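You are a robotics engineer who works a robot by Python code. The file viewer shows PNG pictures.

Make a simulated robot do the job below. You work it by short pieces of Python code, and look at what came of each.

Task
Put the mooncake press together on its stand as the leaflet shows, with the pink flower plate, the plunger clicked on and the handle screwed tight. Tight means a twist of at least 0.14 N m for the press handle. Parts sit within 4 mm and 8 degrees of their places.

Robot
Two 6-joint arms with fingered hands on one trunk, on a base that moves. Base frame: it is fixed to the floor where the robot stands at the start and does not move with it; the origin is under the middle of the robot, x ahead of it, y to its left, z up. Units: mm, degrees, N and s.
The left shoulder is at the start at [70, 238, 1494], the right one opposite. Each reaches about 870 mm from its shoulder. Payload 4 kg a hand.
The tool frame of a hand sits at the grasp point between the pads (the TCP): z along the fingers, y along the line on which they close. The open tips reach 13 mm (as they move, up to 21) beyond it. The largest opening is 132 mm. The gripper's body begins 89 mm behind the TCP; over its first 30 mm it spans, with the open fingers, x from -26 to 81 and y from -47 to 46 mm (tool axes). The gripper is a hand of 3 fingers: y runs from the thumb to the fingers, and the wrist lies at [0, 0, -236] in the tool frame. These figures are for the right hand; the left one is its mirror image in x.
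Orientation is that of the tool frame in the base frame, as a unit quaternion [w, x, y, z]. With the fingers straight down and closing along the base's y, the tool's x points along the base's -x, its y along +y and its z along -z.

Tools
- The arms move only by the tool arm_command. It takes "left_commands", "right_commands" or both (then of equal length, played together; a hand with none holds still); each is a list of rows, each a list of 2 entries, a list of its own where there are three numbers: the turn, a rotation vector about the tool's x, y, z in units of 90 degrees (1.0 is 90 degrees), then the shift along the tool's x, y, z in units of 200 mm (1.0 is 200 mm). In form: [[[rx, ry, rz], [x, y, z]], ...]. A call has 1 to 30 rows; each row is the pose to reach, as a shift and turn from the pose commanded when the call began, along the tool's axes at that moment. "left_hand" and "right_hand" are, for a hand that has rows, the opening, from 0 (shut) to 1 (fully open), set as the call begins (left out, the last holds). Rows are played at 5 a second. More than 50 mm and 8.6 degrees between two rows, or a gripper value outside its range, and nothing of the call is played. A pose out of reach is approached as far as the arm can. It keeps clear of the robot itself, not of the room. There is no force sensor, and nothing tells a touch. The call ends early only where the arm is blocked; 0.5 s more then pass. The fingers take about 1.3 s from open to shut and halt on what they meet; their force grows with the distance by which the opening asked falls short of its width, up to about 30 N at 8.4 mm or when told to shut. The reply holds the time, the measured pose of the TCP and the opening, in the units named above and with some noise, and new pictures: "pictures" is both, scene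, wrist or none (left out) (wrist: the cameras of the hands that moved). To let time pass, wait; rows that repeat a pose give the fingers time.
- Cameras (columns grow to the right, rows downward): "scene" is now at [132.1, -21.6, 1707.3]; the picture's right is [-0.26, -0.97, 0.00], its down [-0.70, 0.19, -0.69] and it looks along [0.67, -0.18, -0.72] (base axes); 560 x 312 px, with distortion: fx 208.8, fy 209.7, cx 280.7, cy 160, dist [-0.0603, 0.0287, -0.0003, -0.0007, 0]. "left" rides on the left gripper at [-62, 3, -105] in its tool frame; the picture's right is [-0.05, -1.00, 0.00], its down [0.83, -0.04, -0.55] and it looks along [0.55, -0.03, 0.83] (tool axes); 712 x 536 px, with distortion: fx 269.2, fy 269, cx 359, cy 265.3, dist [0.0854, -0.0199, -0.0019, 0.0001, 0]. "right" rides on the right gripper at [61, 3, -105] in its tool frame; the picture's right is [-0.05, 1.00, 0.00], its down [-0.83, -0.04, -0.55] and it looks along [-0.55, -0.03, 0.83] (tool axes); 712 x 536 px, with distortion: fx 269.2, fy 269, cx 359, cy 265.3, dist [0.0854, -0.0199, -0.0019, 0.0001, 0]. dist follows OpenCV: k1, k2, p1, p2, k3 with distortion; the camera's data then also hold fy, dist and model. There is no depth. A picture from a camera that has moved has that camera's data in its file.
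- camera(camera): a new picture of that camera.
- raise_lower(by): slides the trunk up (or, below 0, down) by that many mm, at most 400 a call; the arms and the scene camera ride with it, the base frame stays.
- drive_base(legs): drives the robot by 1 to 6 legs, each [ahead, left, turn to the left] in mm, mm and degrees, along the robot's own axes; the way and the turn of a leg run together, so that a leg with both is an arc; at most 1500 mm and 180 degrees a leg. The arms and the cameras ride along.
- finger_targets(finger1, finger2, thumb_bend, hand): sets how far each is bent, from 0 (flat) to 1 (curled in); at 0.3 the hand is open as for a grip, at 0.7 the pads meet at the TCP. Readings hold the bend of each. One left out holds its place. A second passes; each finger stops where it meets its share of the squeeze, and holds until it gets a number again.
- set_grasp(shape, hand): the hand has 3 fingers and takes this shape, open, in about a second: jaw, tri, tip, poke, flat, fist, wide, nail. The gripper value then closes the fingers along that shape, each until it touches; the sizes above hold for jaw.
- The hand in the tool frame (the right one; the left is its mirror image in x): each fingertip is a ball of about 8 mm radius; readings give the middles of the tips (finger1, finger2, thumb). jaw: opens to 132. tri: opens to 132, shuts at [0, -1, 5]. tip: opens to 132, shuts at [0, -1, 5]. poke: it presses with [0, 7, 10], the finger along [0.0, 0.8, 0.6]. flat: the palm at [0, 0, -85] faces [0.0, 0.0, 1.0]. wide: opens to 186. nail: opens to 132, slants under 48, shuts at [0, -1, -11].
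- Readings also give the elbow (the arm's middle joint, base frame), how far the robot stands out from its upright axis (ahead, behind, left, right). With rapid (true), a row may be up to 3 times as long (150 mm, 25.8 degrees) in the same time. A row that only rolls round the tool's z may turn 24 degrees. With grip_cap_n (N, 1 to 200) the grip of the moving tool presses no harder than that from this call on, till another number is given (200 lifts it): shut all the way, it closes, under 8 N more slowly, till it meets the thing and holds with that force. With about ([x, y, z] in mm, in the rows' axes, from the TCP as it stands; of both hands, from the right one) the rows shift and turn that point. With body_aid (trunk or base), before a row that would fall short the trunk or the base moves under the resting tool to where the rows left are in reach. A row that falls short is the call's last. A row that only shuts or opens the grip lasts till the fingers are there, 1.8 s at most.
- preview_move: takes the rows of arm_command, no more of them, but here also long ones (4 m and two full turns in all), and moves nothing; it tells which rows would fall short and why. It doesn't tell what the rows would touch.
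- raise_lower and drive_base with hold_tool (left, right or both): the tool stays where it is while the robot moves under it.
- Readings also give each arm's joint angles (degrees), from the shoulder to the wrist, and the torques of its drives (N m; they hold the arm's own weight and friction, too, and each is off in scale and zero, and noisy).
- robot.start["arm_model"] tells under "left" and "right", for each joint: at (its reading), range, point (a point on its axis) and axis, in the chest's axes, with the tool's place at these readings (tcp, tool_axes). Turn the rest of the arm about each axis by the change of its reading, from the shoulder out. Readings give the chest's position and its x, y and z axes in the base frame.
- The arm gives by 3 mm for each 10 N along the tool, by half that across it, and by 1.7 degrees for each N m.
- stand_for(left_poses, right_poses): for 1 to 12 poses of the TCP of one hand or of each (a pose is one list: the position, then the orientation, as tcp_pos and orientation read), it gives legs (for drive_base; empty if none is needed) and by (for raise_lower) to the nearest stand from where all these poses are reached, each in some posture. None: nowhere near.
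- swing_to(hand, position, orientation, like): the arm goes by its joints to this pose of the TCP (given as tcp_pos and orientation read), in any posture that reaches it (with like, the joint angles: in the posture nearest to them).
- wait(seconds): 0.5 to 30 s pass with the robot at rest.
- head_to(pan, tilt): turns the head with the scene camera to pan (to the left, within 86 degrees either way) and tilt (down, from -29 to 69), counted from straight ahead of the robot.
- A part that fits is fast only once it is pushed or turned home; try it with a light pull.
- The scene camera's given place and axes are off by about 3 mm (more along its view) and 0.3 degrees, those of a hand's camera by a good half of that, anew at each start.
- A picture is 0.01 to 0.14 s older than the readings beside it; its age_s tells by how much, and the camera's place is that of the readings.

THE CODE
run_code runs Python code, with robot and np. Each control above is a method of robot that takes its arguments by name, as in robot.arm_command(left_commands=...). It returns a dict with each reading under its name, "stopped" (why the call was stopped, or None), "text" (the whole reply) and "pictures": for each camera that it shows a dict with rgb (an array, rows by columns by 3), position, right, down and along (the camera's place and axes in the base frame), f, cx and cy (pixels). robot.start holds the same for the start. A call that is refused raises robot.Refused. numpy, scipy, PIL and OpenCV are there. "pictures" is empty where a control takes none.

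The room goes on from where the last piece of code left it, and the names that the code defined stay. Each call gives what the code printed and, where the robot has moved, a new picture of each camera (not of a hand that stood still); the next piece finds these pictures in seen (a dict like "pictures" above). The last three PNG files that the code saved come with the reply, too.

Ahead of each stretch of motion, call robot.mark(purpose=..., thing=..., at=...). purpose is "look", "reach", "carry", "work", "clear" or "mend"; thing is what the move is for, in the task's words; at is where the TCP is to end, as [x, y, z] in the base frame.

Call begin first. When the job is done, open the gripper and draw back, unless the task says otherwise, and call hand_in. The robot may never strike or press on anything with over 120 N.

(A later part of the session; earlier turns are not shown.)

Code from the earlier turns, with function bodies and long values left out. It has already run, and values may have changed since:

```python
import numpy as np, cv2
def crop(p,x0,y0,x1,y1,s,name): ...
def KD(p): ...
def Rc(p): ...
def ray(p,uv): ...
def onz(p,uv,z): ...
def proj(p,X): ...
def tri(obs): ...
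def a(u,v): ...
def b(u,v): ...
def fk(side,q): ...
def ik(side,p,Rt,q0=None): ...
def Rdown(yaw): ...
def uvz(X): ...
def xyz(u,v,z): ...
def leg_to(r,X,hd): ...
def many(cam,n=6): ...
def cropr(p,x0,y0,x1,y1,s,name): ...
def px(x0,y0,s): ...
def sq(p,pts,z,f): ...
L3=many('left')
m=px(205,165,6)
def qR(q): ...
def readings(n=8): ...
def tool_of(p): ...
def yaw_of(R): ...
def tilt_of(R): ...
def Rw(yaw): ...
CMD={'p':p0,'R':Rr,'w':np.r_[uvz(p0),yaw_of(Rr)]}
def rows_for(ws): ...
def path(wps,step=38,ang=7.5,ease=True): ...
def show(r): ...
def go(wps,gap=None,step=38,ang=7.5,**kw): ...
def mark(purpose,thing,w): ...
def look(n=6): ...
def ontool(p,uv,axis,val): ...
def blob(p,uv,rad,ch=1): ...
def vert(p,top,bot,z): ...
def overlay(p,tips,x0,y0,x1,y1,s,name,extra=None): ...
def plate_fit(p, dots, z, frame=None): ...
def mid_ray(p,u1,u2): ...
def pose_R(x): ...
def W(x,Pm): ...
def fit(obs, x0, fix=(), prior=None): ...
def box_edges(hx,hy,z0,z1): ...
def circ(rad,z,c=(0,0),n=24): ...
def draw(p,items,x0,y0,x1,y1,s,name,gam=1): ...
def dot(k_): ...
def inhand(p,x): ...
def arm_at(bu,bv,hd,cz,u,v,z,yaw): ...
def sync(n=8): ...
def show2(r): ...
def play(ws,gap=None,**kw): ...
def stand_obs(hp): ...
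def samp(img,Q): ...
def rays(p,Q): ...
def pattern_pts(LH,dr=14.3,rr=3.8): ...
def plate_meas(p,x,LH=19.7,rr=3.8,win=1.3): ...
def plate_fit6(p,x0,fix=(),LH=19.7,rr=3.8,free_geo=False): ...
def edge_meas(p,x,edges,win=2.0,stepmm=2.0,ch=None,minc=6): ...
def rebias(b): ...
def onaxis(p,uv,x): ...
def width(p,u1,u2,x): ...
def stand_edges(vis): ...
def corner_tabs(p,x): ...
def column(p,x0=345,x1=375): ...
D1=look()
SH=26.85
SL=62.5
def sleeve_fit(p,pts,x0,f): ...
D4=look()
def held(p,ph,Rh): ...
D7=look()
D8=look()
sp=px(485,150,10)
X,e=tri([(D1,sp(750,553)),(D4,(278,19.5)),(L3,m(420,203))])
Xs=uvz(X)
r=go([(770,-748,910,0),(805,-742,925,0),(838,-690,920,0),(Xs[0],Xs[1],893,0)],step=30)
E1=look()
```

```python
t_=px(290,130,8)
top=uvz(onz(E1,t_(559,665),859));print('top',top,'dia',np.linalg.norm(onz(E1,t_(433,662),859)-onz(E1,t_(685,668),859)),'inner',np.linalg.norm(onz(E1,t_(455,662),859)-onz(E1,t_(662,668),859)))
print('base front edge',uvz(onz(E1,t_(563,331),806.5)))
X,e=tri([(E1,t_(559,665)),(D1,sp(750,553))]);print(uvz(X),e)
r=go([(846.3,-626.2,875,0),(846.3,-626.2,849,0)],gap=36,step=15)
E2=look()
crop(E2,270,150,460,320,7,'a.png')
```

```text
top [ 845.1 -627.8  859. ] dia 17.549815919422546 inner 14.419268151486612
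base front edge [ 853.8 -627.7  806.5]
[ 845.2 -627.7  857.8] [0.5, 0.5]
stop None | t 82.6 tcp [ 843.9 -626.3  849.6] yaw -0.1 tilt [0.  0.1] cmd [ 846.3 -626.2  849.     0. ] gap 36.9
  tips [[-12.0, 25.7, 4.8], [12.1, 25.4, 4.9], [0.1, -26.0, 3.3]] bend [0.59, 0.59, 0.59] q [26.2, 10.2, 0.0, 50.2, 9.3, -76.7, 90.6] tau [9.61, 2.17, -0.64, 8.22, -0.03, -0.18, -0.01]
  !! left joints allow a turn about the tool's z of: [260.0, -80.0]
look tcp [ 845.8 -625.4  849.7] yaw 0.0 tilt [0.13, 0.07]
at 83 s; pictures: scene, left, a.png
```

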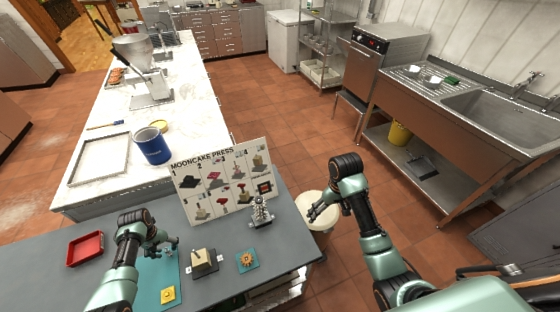

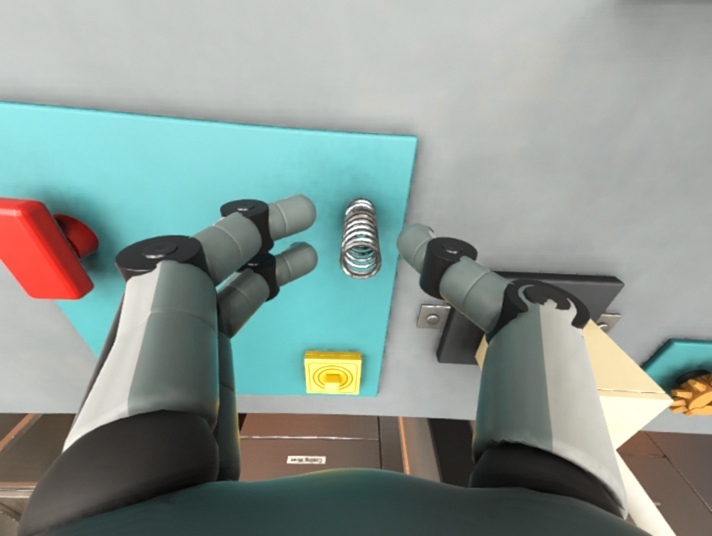

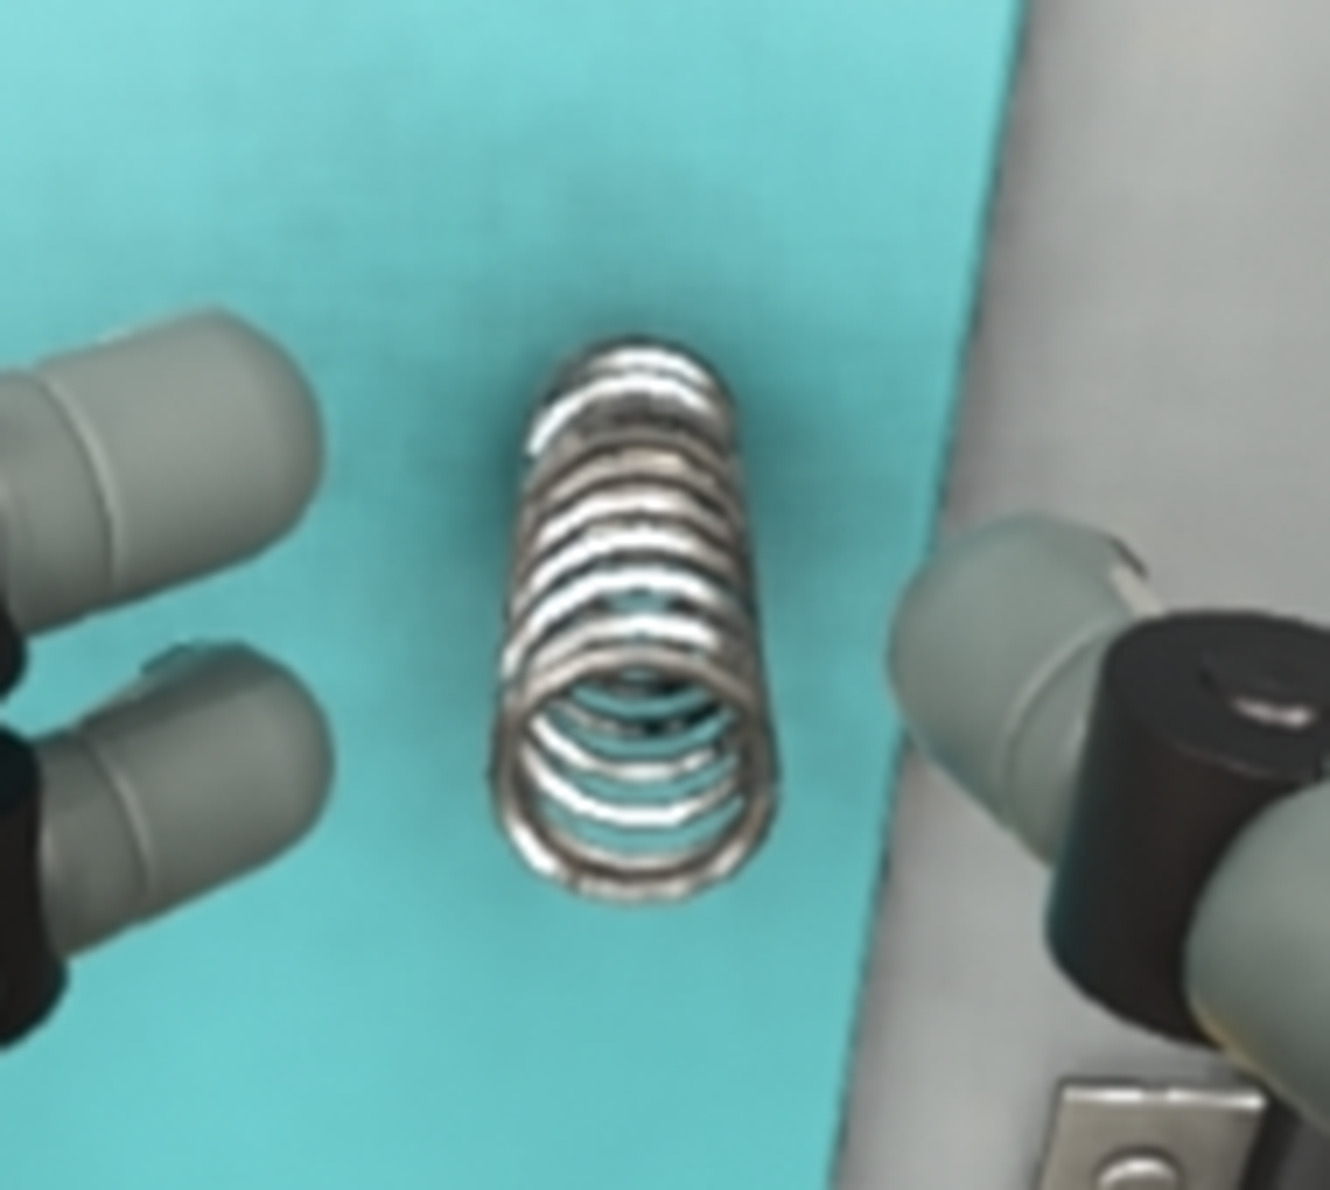

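```python
t_=px(270,150,7)
X=onz(E2,t_(635,776),858.8);sh=E2['R'].T@(X-E2['t']);print(uvz(X),sh,'dia',np.linalg.norm(onz(E2,t_(490,770),858.8)-onz(E2,t_(780,780),858.8)))
Xb=onz(E2,t_(638,335),806.5);print(uvz(Xb))
w=CMD['w']+np.array([-(sh[0]+.7),sh[1]-2.8,0,0]);print(w)
r=play([w])
r=play([w]*7,gap=0,grip_cap_n=7)
E3=look()
crop(E3,270,150,460,320,7,'a.png')
```

```text
[ 845.4 -626.   858.8] [ 0.4 -0.6 -9.1] dia 17.723452227160394
[ 854.4 -625.8  806.5]
[ 845.2 -629.6  849.     0. ]
stop None | t 83.2 tcp [ 843.1 -628.9  848.5] yaw -0.1 tilt [0.  0.1] cmd [ 845.2 -629.6  849.     0. ] gap 34.0
  tips [[-12.2, 27.6, 6.1], [12.1, 25.4, 4.9], [-0.1, -27.3, 3.9]] bend [0.59, 0.59, 0.6] q [25.9, 9.9, 0.0, 50.7, 9.0, -76.9, 90.9] tau [9.86, 1.99, -0.99, 8.11, -0.06, -0.18, 0.03]
  !! left joints allow a turn about the tool's z of: [260.0, -80.0]
stop None | t 85.8 tcp [ 843.1 -628.7  848.5] yaw -0.0 tilt [0.1 0.1] cmd [ 845.2 -629.6  849.     0. ] gap 7.1
  tips [[-11.4, 12.6, 6.2], [12.2, 13.3, 5.1], [0.0, -12.7, 4.1]] bend [0.68, 0.67, 0.68] q [25.9, 9.9, 0.0, 50.7, 9.0, -76.9, 90.9] tau [10.17, 2.09, -0.65, 7.72, -0.03, -0.14, 0.01]
  !! left joints allow a turn about the tool's z of: [260.0, -80.0]
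look tcp [ 843.3 -629.2  848.4] yaw 0.06 tilt [0.13, -0.04]
at 86 s; pictures: scene, left, a.png
```

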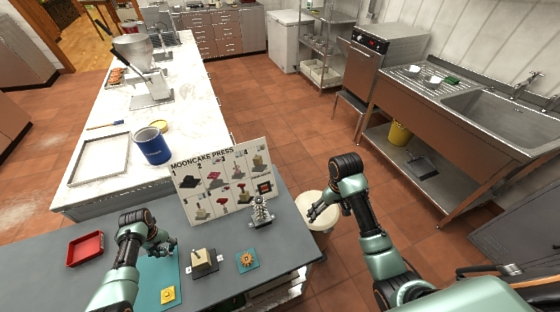

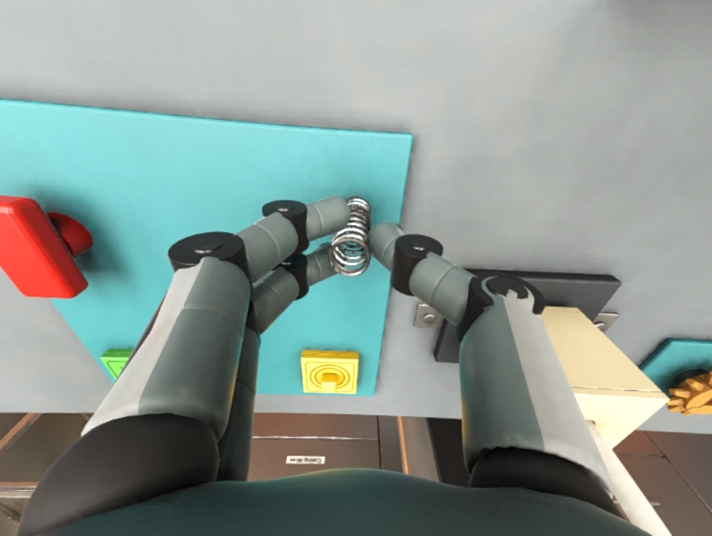

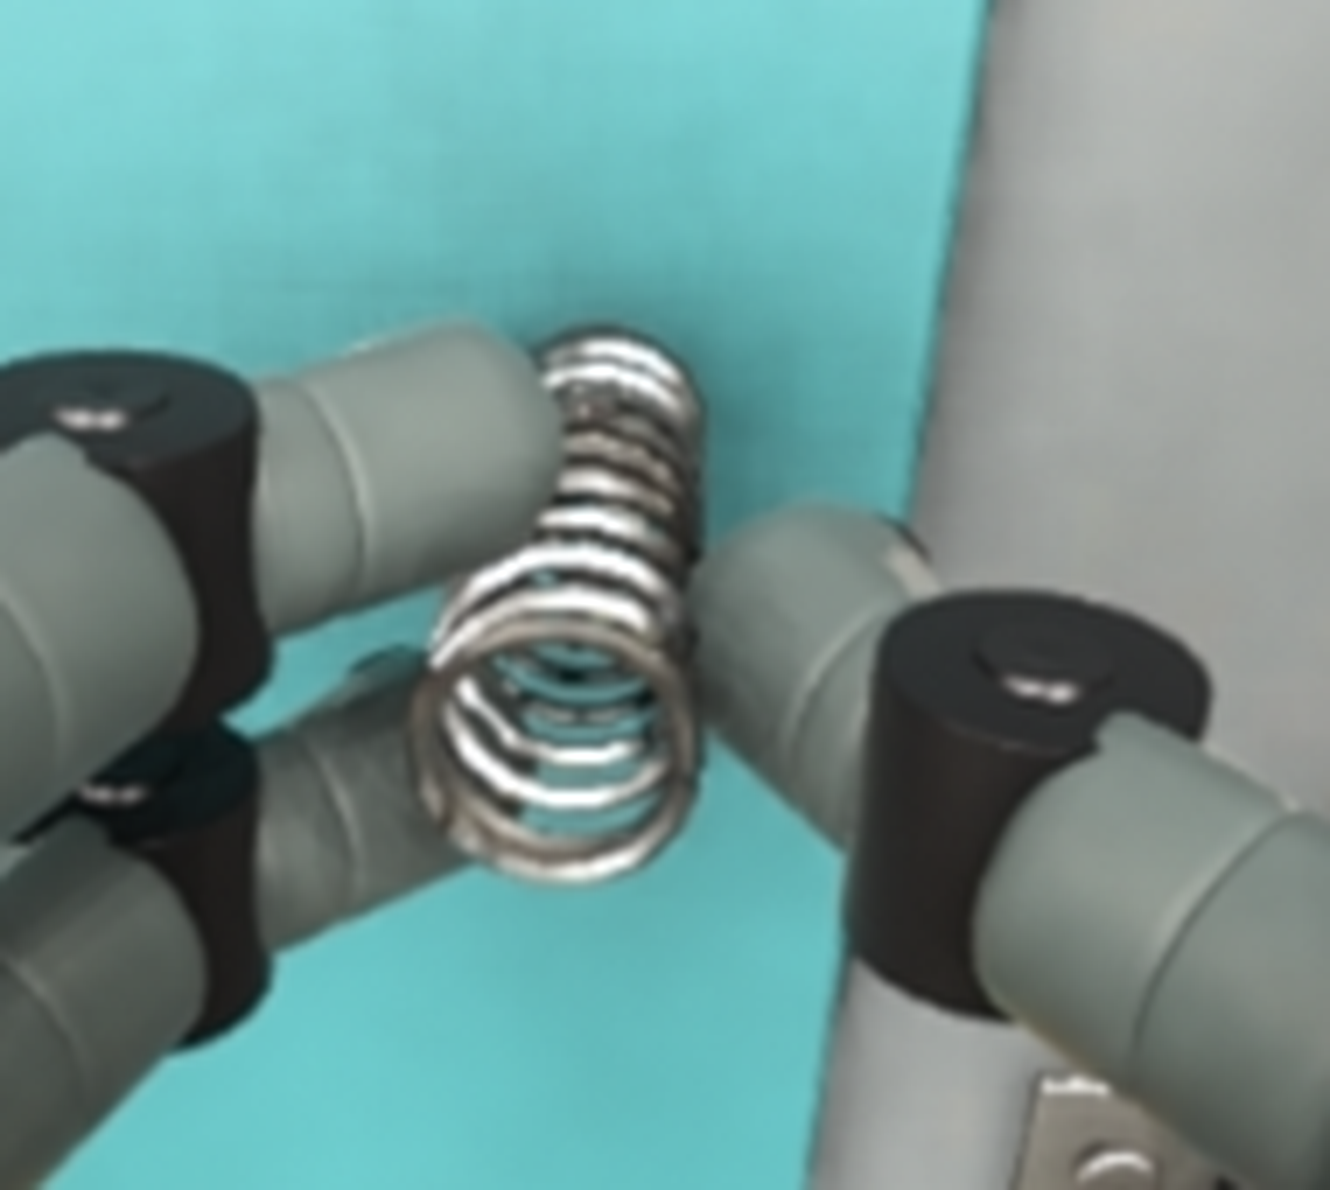

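```python
mark('carry','spring',(760,-752,920))
w=CMD['w']
r=play([np.array([w[0],w[1],z,0]) for z in (853,860,870,882,895)])
E4=look()
crop(E4,270,130,460,320,7,'a.png')
```

```text
stop None | t 87.2 tcp [ 842.7 -627.9  895.6] yaw -0.0 tilt [0.1 0.1] cmd [ 845.2 -629.6  895.     0. ] gap 7.1
  tips [[-11.4, 12.6, 6.2], [12.2, 13.3, 5.1], [0.0, -12.7, 4.1]] bend [0.68, 0.67, 0.68] q [23.1, 11.0, 0.0, 63.7, 10.0, -86.9, 92.4] tau [10.27, 2.71, -0.51, 7.82, 0.17, -0.18, -0.02]
  !! left joints allow a turn about the tool's z of: [260.0, -80.0]
look tcp [ 843.4 -628.6  895.9] yaw -0.07 tilt [0.08, -0.02]
at 87 s; pictures: scene, left, a.png
```

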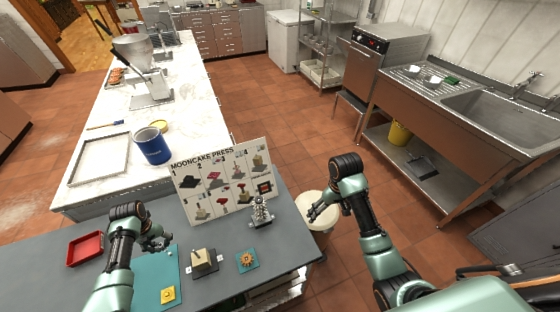

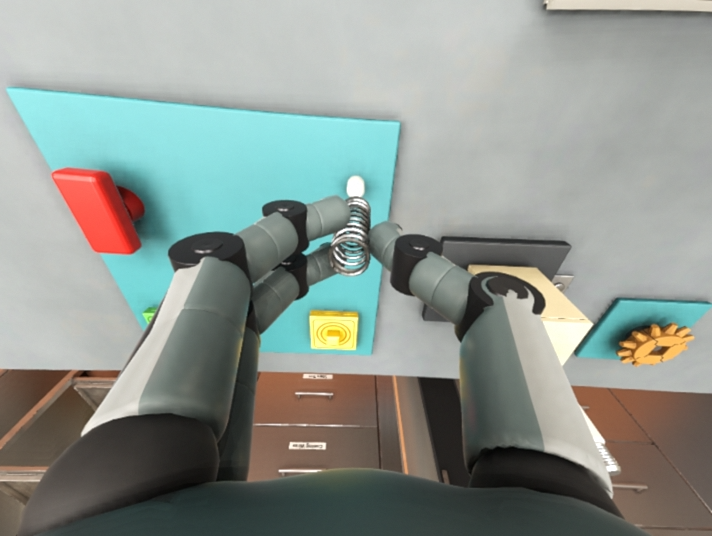

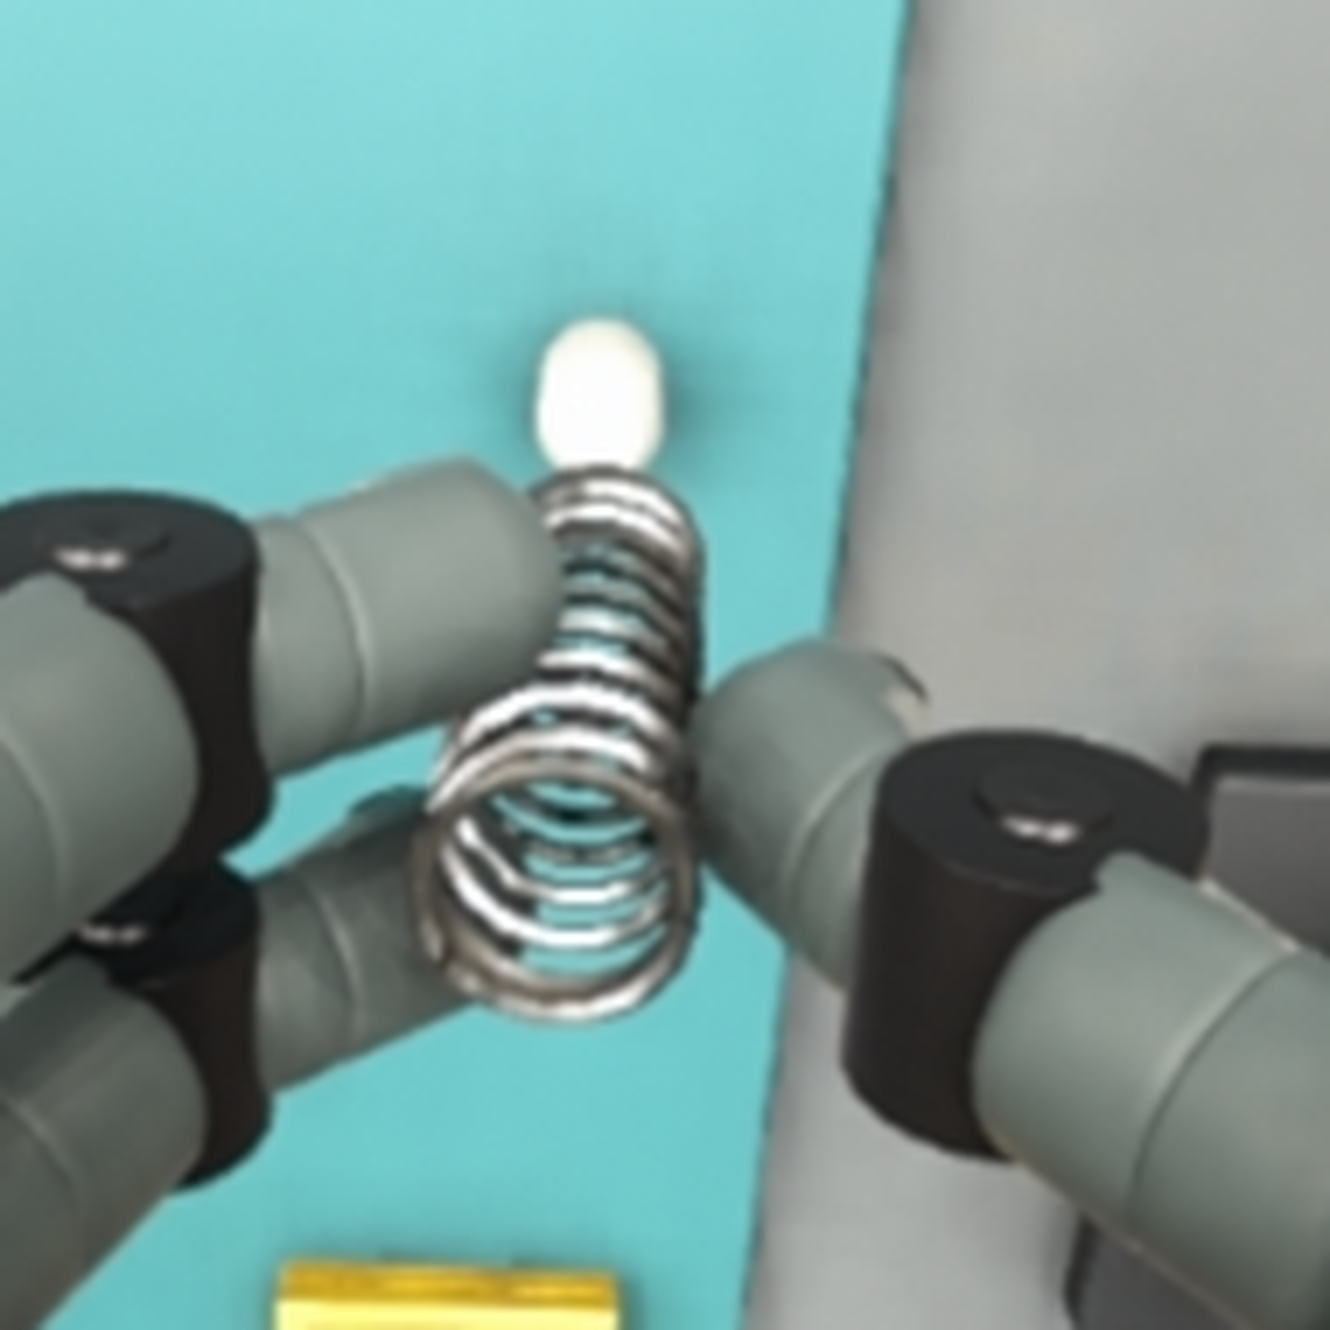

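```python
t_=px(270,130,7)
ZT=-9.6;ZB=ZT+52.3
st=ontool(E4,t_(556,889),2,ZT);f0=ontool(E4,t_(606,464),2,ZB);rr_=ontool(E4,t_(706,565),2,ZB)
sb=np.array([f0[0]+8.85,rr_[1]+8.85,ZB]);print('top',st,'bottom',sb,f0)
rodxy=np.array([759.9,-748.4])
tgt=rodxy-np.array([-sb[0],sb[1]]);print(tgt)
mark('carry','spring',(tgt[0],tgt[1],920))
r=go([(838,-645,955,0),(805,-700,1000,0),(tgt[0]+.5,tgt[1]-.3,1001,0)],step=30)
E5=look()
crop(E5,280,140,450,300,8,'a.png')
```

```text
top [-1.6  4.3 -9.6] bottom [-0.6  2.3 42.7] [-9.5  2.2 42.7]
[ 759.3 -750.7]
stop None | t 89.5 tcp [ 759.  -752.4 1000.7] yaw -0.0 tilt [0.2 0.2] cmd [ 759.8 -751.  1001.     0. ] gap 7.1
  tips [[-11.6, 10.7, 4.8], [12.2, 13.3, 5.1], [0.0, -12.7, 4.1]] bend [0.68, 0.67, 0.68] q [11.0, -7.6, 0.0, 100.5, -8.1, -111.2, 95.8] tau [7.78, -0.98, -0.87, 7.75, 0.18, -0.22, -0.02]
  !! left joints allow a turn about the tool's z of: [260.0, -70.0]
look tcp [ 757.  -752.1 1000.5] yaw -0.0 tilt [0.1, 0.01]
at 90 s; pictures: scene, left, a.png
```

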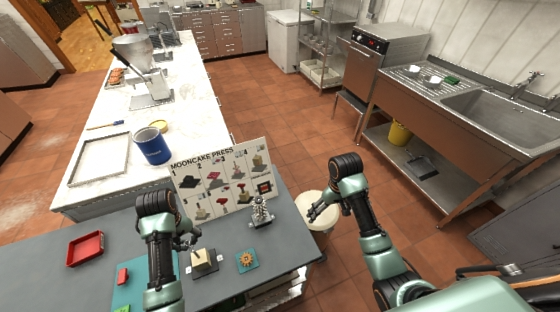

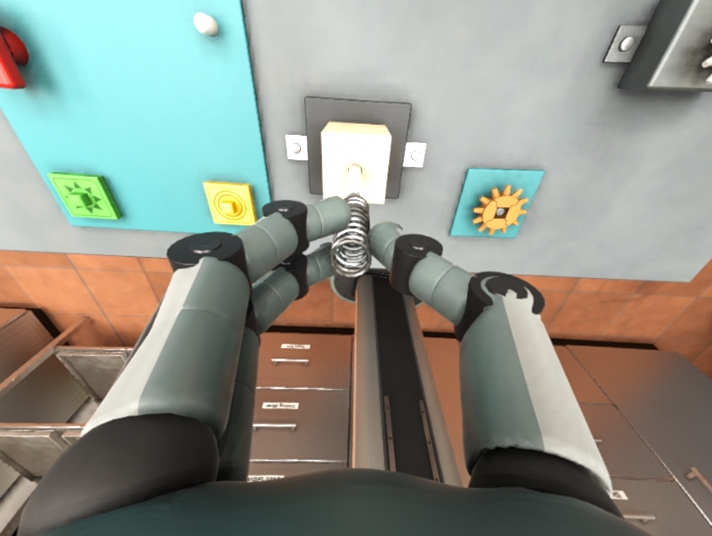

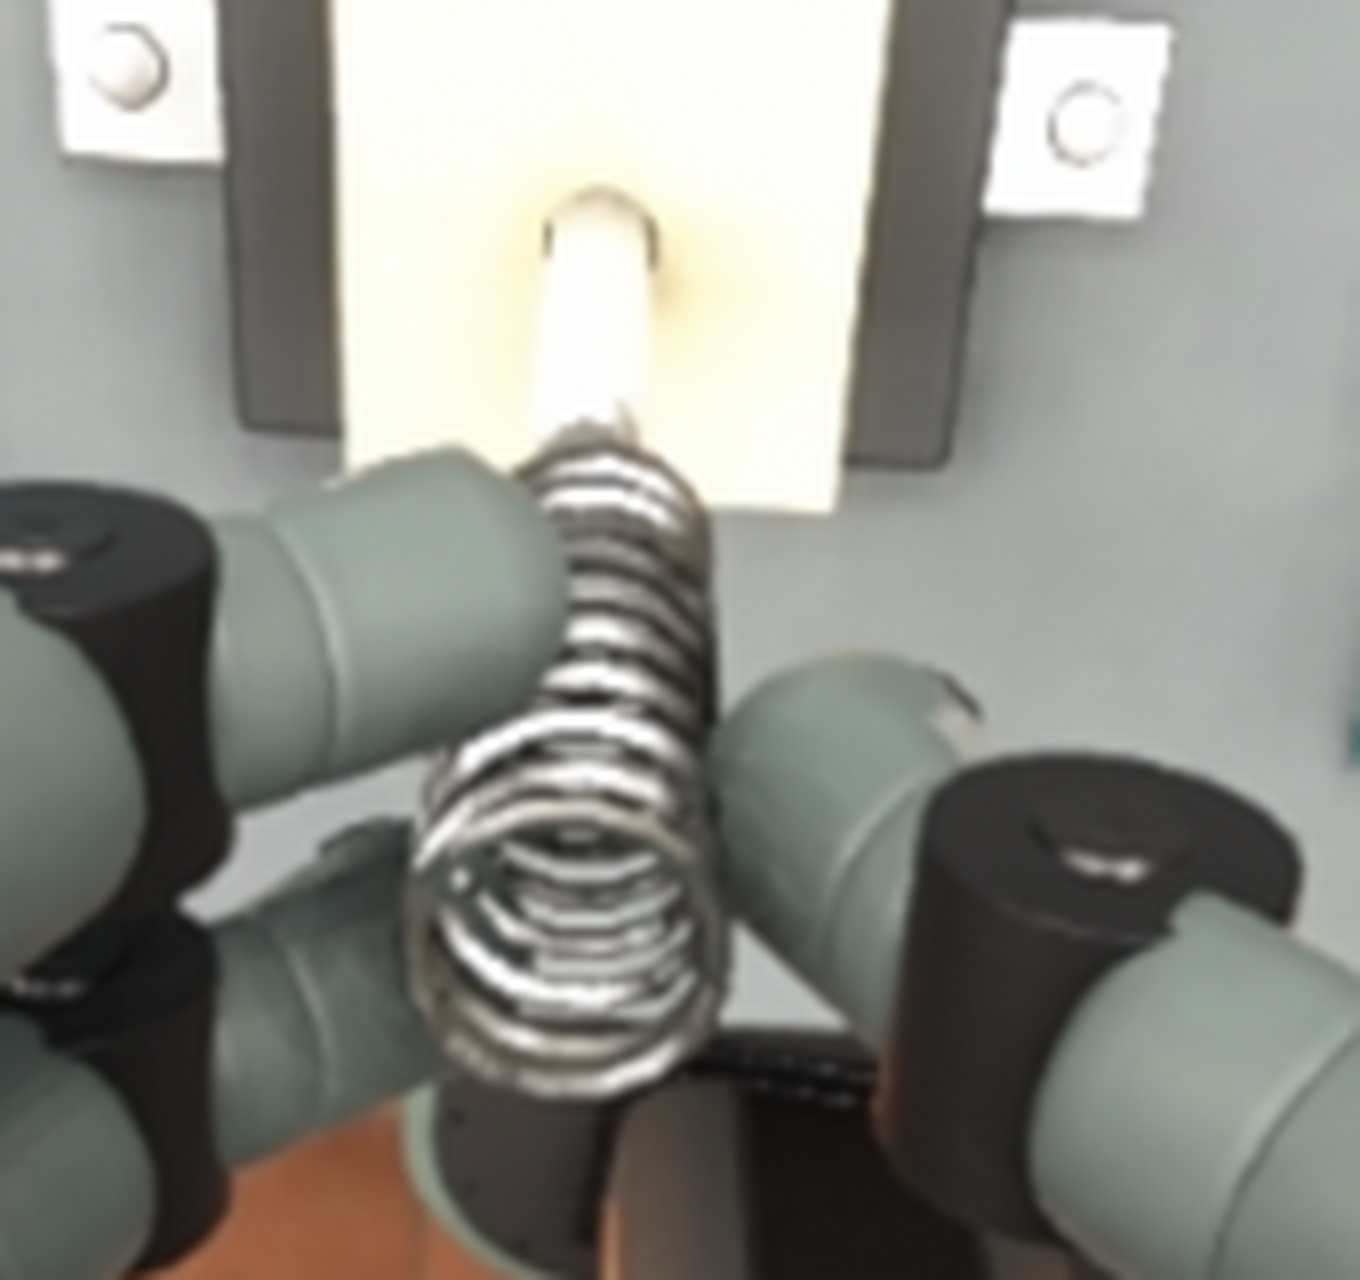

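```python
t_=px(280,140,8)
x0=np.array([759,-748.5,877,0,0,0])
SLE2=[(e,0) for e in [((SH,22,-SL),(SH,-22,-SL)),((22,SH,0),(-12,SH,0)),((22,-SH,0),(-22,-SH,0)),((-SH,-16,0),(-SH,-24,0))]]
x0=fit([(E5,'p',(0,0,0),t_(601,240)),(E5,'p',(-SH,-SH,0),t_(834,514)),(E5,'p',(SH,SH,0),(321.5,131.5)),(E5,'p',(SH,-SH,0),(391.5,135))],x0,fix=(4,5))
xs=fit(edge_meas(E5,x0,SLE2),x0,fix=(4,5))
st=ontool(E5,t_(568,947),2,ZT);f0=ontool(E5,t_(604,440),2,ZB);rr_=ontool(E5,t_(715,555),2,ZB)
sb=np.array([f0[0]+8.85,rr_[1]+8.85,ZB]);print('top',st,'bottom',sb)
B=uvz(E5['t']+E5['R']@sb);Tp=uvz(E5['t']+E5['R']@st);print('bottom-axis',B-xs[:3],'top-axis',Tp-xs[:3])
draw(E5,[(xs,circ(2.9,68)+circ(3.85,66)+circ(4.8,56)+circ(5.8,0),(255,0,0)),(np.r_[B,0,0,0],circ(8.85,0),(0,0,255))],325,155,390,235,14,'a.png',gam=1.5)
```

```text
fit [759.29, -748.44, 876.01, -0.12, 0.0, 0.0] rms 0.25 max 0.46
fit [759.34, -748.19, 877.2, -0.12, 0.0, 0.0] rms 0.13 max 0.41
top [-1.   3.6 -9.6] bottom [-1.3  3.3 42.7]
bottom-axis [-1.  -0.7 80.6] top-axis [ -1.4  -0.4 132.9]
at 90 s; pictures: a.png
```

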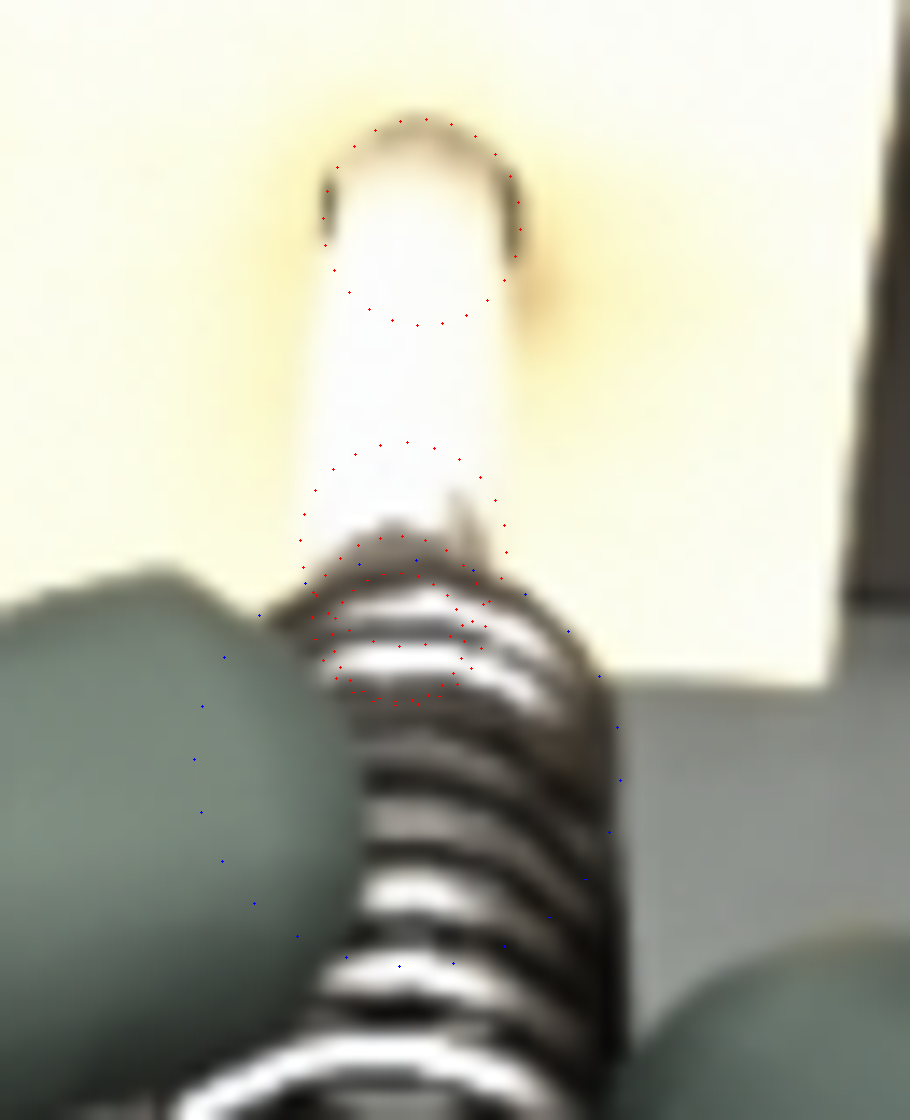

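```python
r=play([np.array([760.2,-751.2,z,0]) for z in (997,991,985,978,970)])
E6=look()
crop(E6,280,140,450,300,8,'a.png')
```

```text
stop None | t 91.0 tcp [ 759.1 -750.1  969.3] yaw -0.0 tilt [0.2 0.2] cmd [ 760.2 -751.2  970.     0. ] gap 7.1
  tips [[-11.6, 10.7, 4.8], [12.2, 13.3, 5.1], [0.0, -12.7, 4.1]] bend [0.68, 0.67, 0.68] q [9.8, -6.8, 0.0, 96.4, -7.2, -106.0, 96.4] tau [7.79, -0.87, -0.82, 8.14, 0.13, -0.1, 0.0]
  !! left joints allow a turn about the tool's z of: [260.0, -70.0]
look tcp [ 758.4 -749.9  969.6] yaw 0.01 tilt [0.05, 0.1]
at 91 s; pictures: scene, left, a.png
```

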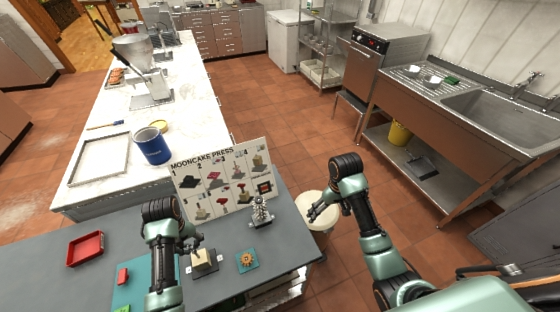

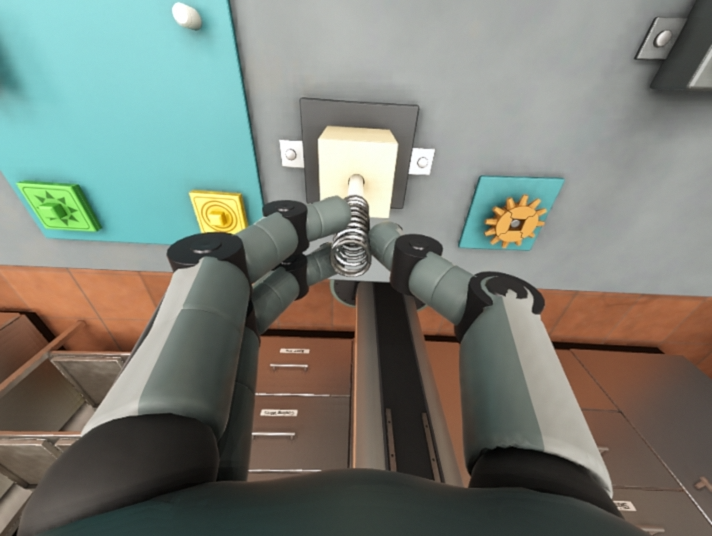

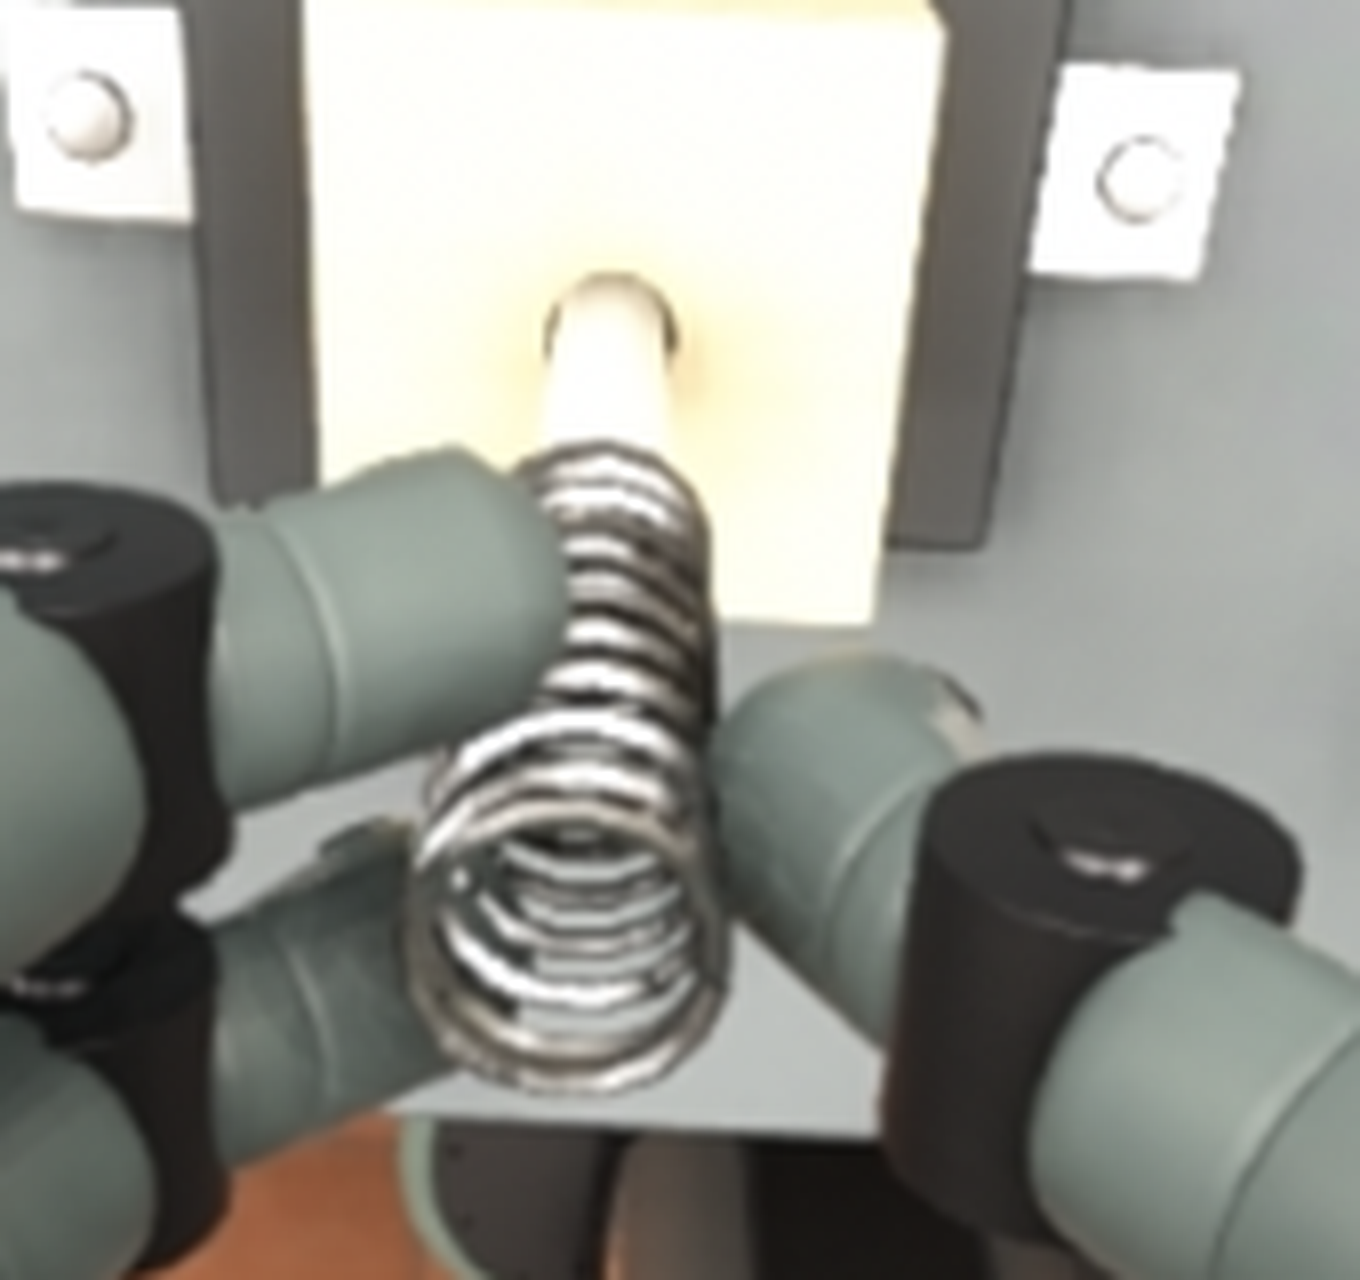

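```python
r=play([np.array([760.2,-752,z,0]) for z in (962,950,938,928,922,919.5)])
E7=look()
crop(E7,270,130,460,320,7,'a.png')
```

```text
stop None | t 92.6 tcp [ 757.5 -749.   919.4] yaw -0.0 tilt [0.1 0.1] cmd [ 760.2 -752.   919.5    0. ] gap 7.8
  tips [[-11.7, 12.9, 5.2], [12.2, 13.3, 5.1], [0.4, -12.0, 4.6]] bend [0.68, 0.67, 0.68] q [8.8, -6.0, 0.0, 88.5, -6.1, -97.1, 97.4] tau [6.38, -0.93, -0.66, 8.31, -0.05, -0.18, -0.02]
  !! left joints allow a turn about the tool's z of: [270.0, -70.0]
look tcp [ 757.4 -750.1  919.4] yaw 0.15 tilt [0.04, 0.04]
at 93 s; pictures: scene, left, a.png
```

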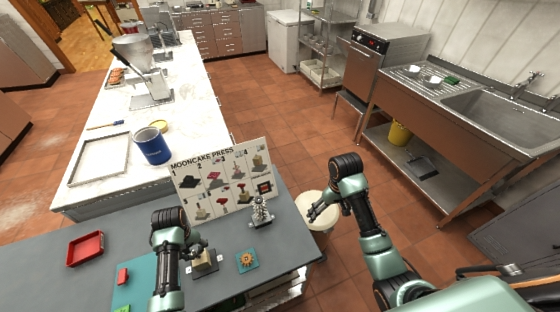

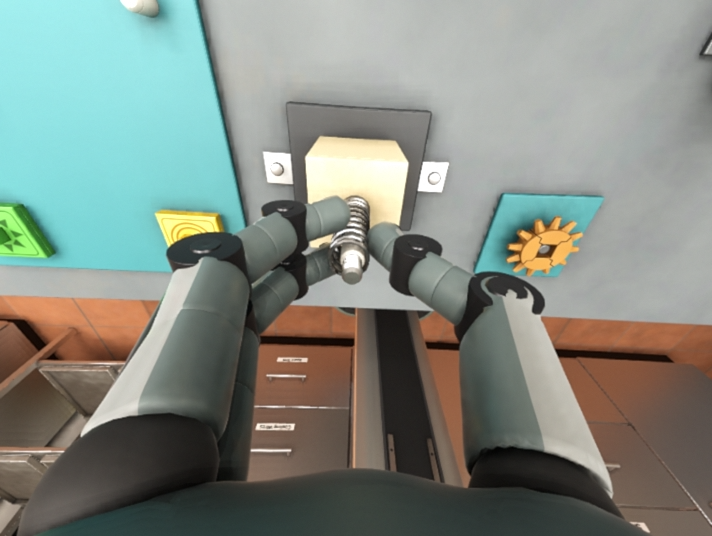

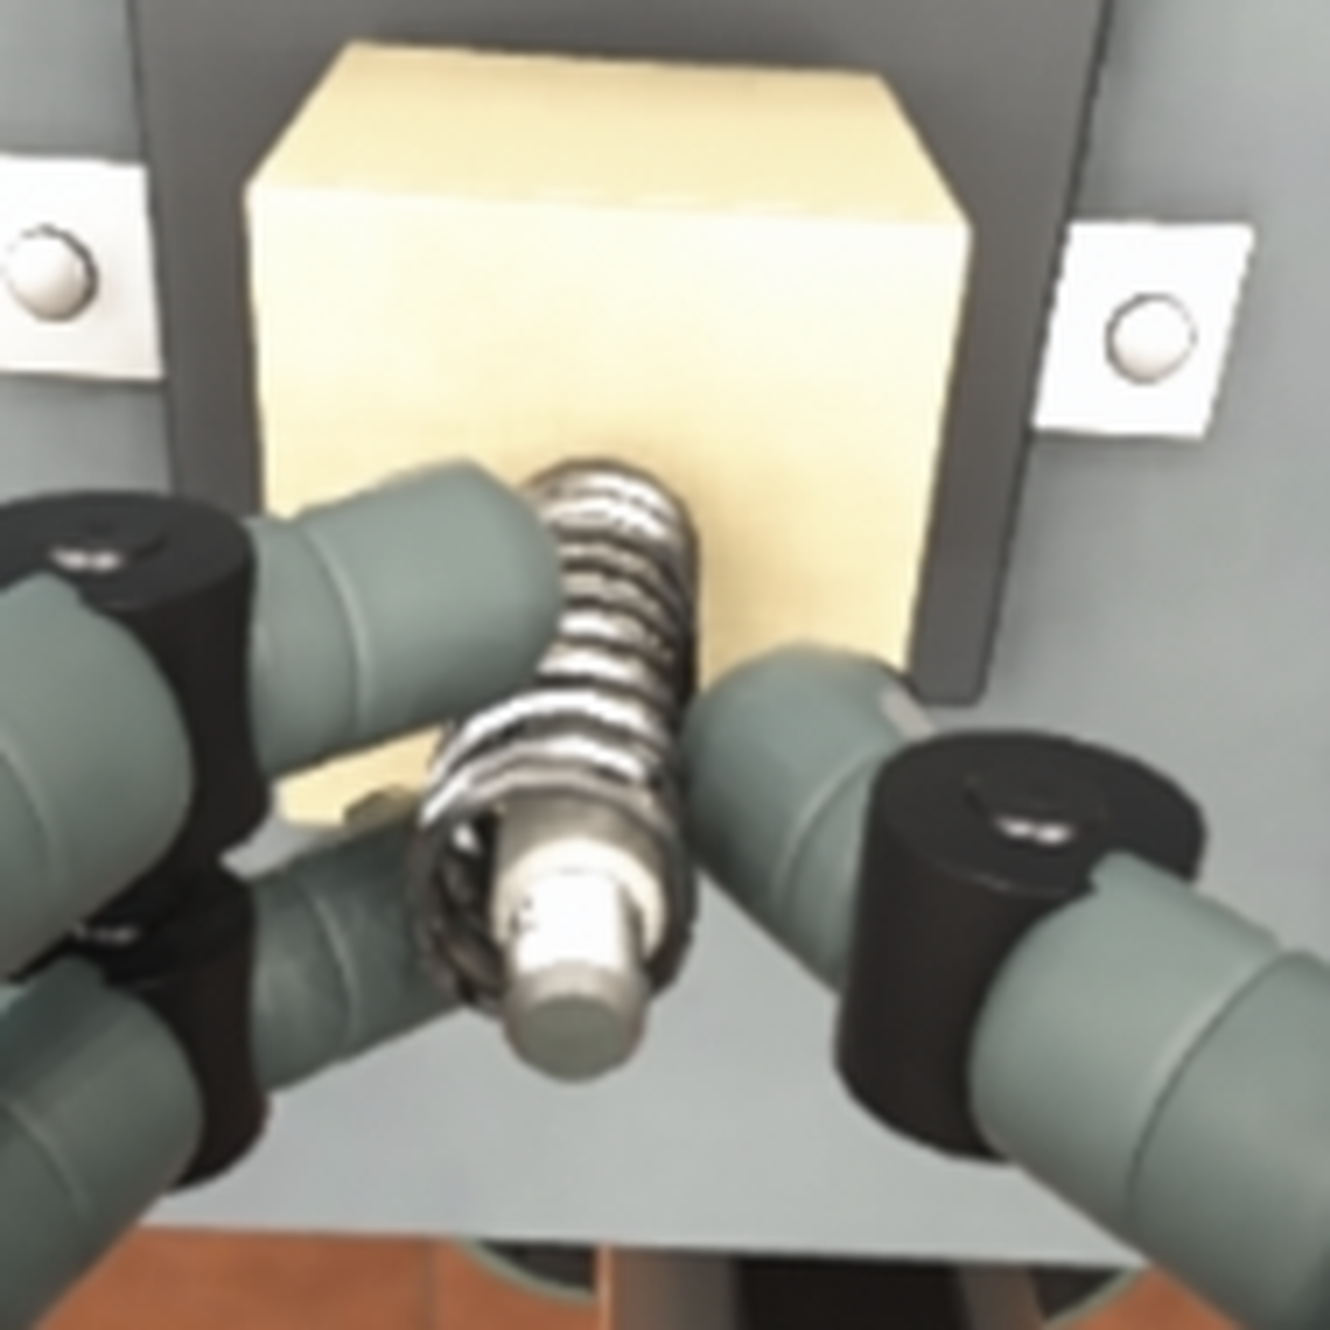

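```python
mark('clear','spring',(765,-750,970))
r=play([np.array([760.2,-752,z,0]) for z in (919.5,919.5,921,930,950)],gap=50)
E8=look()
mark('reach','handle',(818,-459,832))
r=go([(766,-742,972,0),(790,-640,965,0),(815,-500,910,0),(819,-459,880,0)],step=38)
F1=look()
crop(E8,270,110,460,290,7,'b.png')
crop(F1,270,130,460,300,7,'a.png')
```

```text
stop None | t 95.1 tcp [ 759.8 -751.1  950.9] yaw -0.1 tilt [0.3 0.2] cmd [ 760.2 -752.   950.     0. ] gap 49.6
  tips [[-11.6, 32.7, 5.8], [11.8, 32.8, 6.1], [-0.3, -33.4, 5.1]] bend [0.55, 0.55, 0.55] q [9.4, -6.6, 0.0, 93.5, -6.8, -102.6, 96.8] tau [7.37, -0.88, -0.52, 7.93, 0.12, -0.2, 0.03]
  !! left joints allow a turn about the tool's z of: [270.0, -70.0]
look tcp [ 759.4 -751.7  950.4] yaw 0.02 tilt [0.23, 0.1]
stop None | t 98.2 tcp [ 819.  -458.4  879.8] yaw 0.1 tilt [0.1 0.1] cmd [ 819. -459.  880.    0.] gap 49.5
  tips [[-11.6, 32.7, 5.8], [11.8, 32.8, 6.1], [-0.2, -34.0, 3.5]] bend [0.55, 0.55, 0.55] q [21.7, 28.8, 0.0, 52.6, 27.1, -78.2, 79.9] tau [8.36, 6.29, -0.68, 7.34, -0.02, -0.15, 0.03]
  !! left joints allow a turn about the tool's z of: [250.0, -90.0]
look tcp [ 817.8 -459.1  879.6] yaw -0.03 tilt [0.02, -0.06]
at 98 s; pictures: scene, left, b.png, a.png
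```

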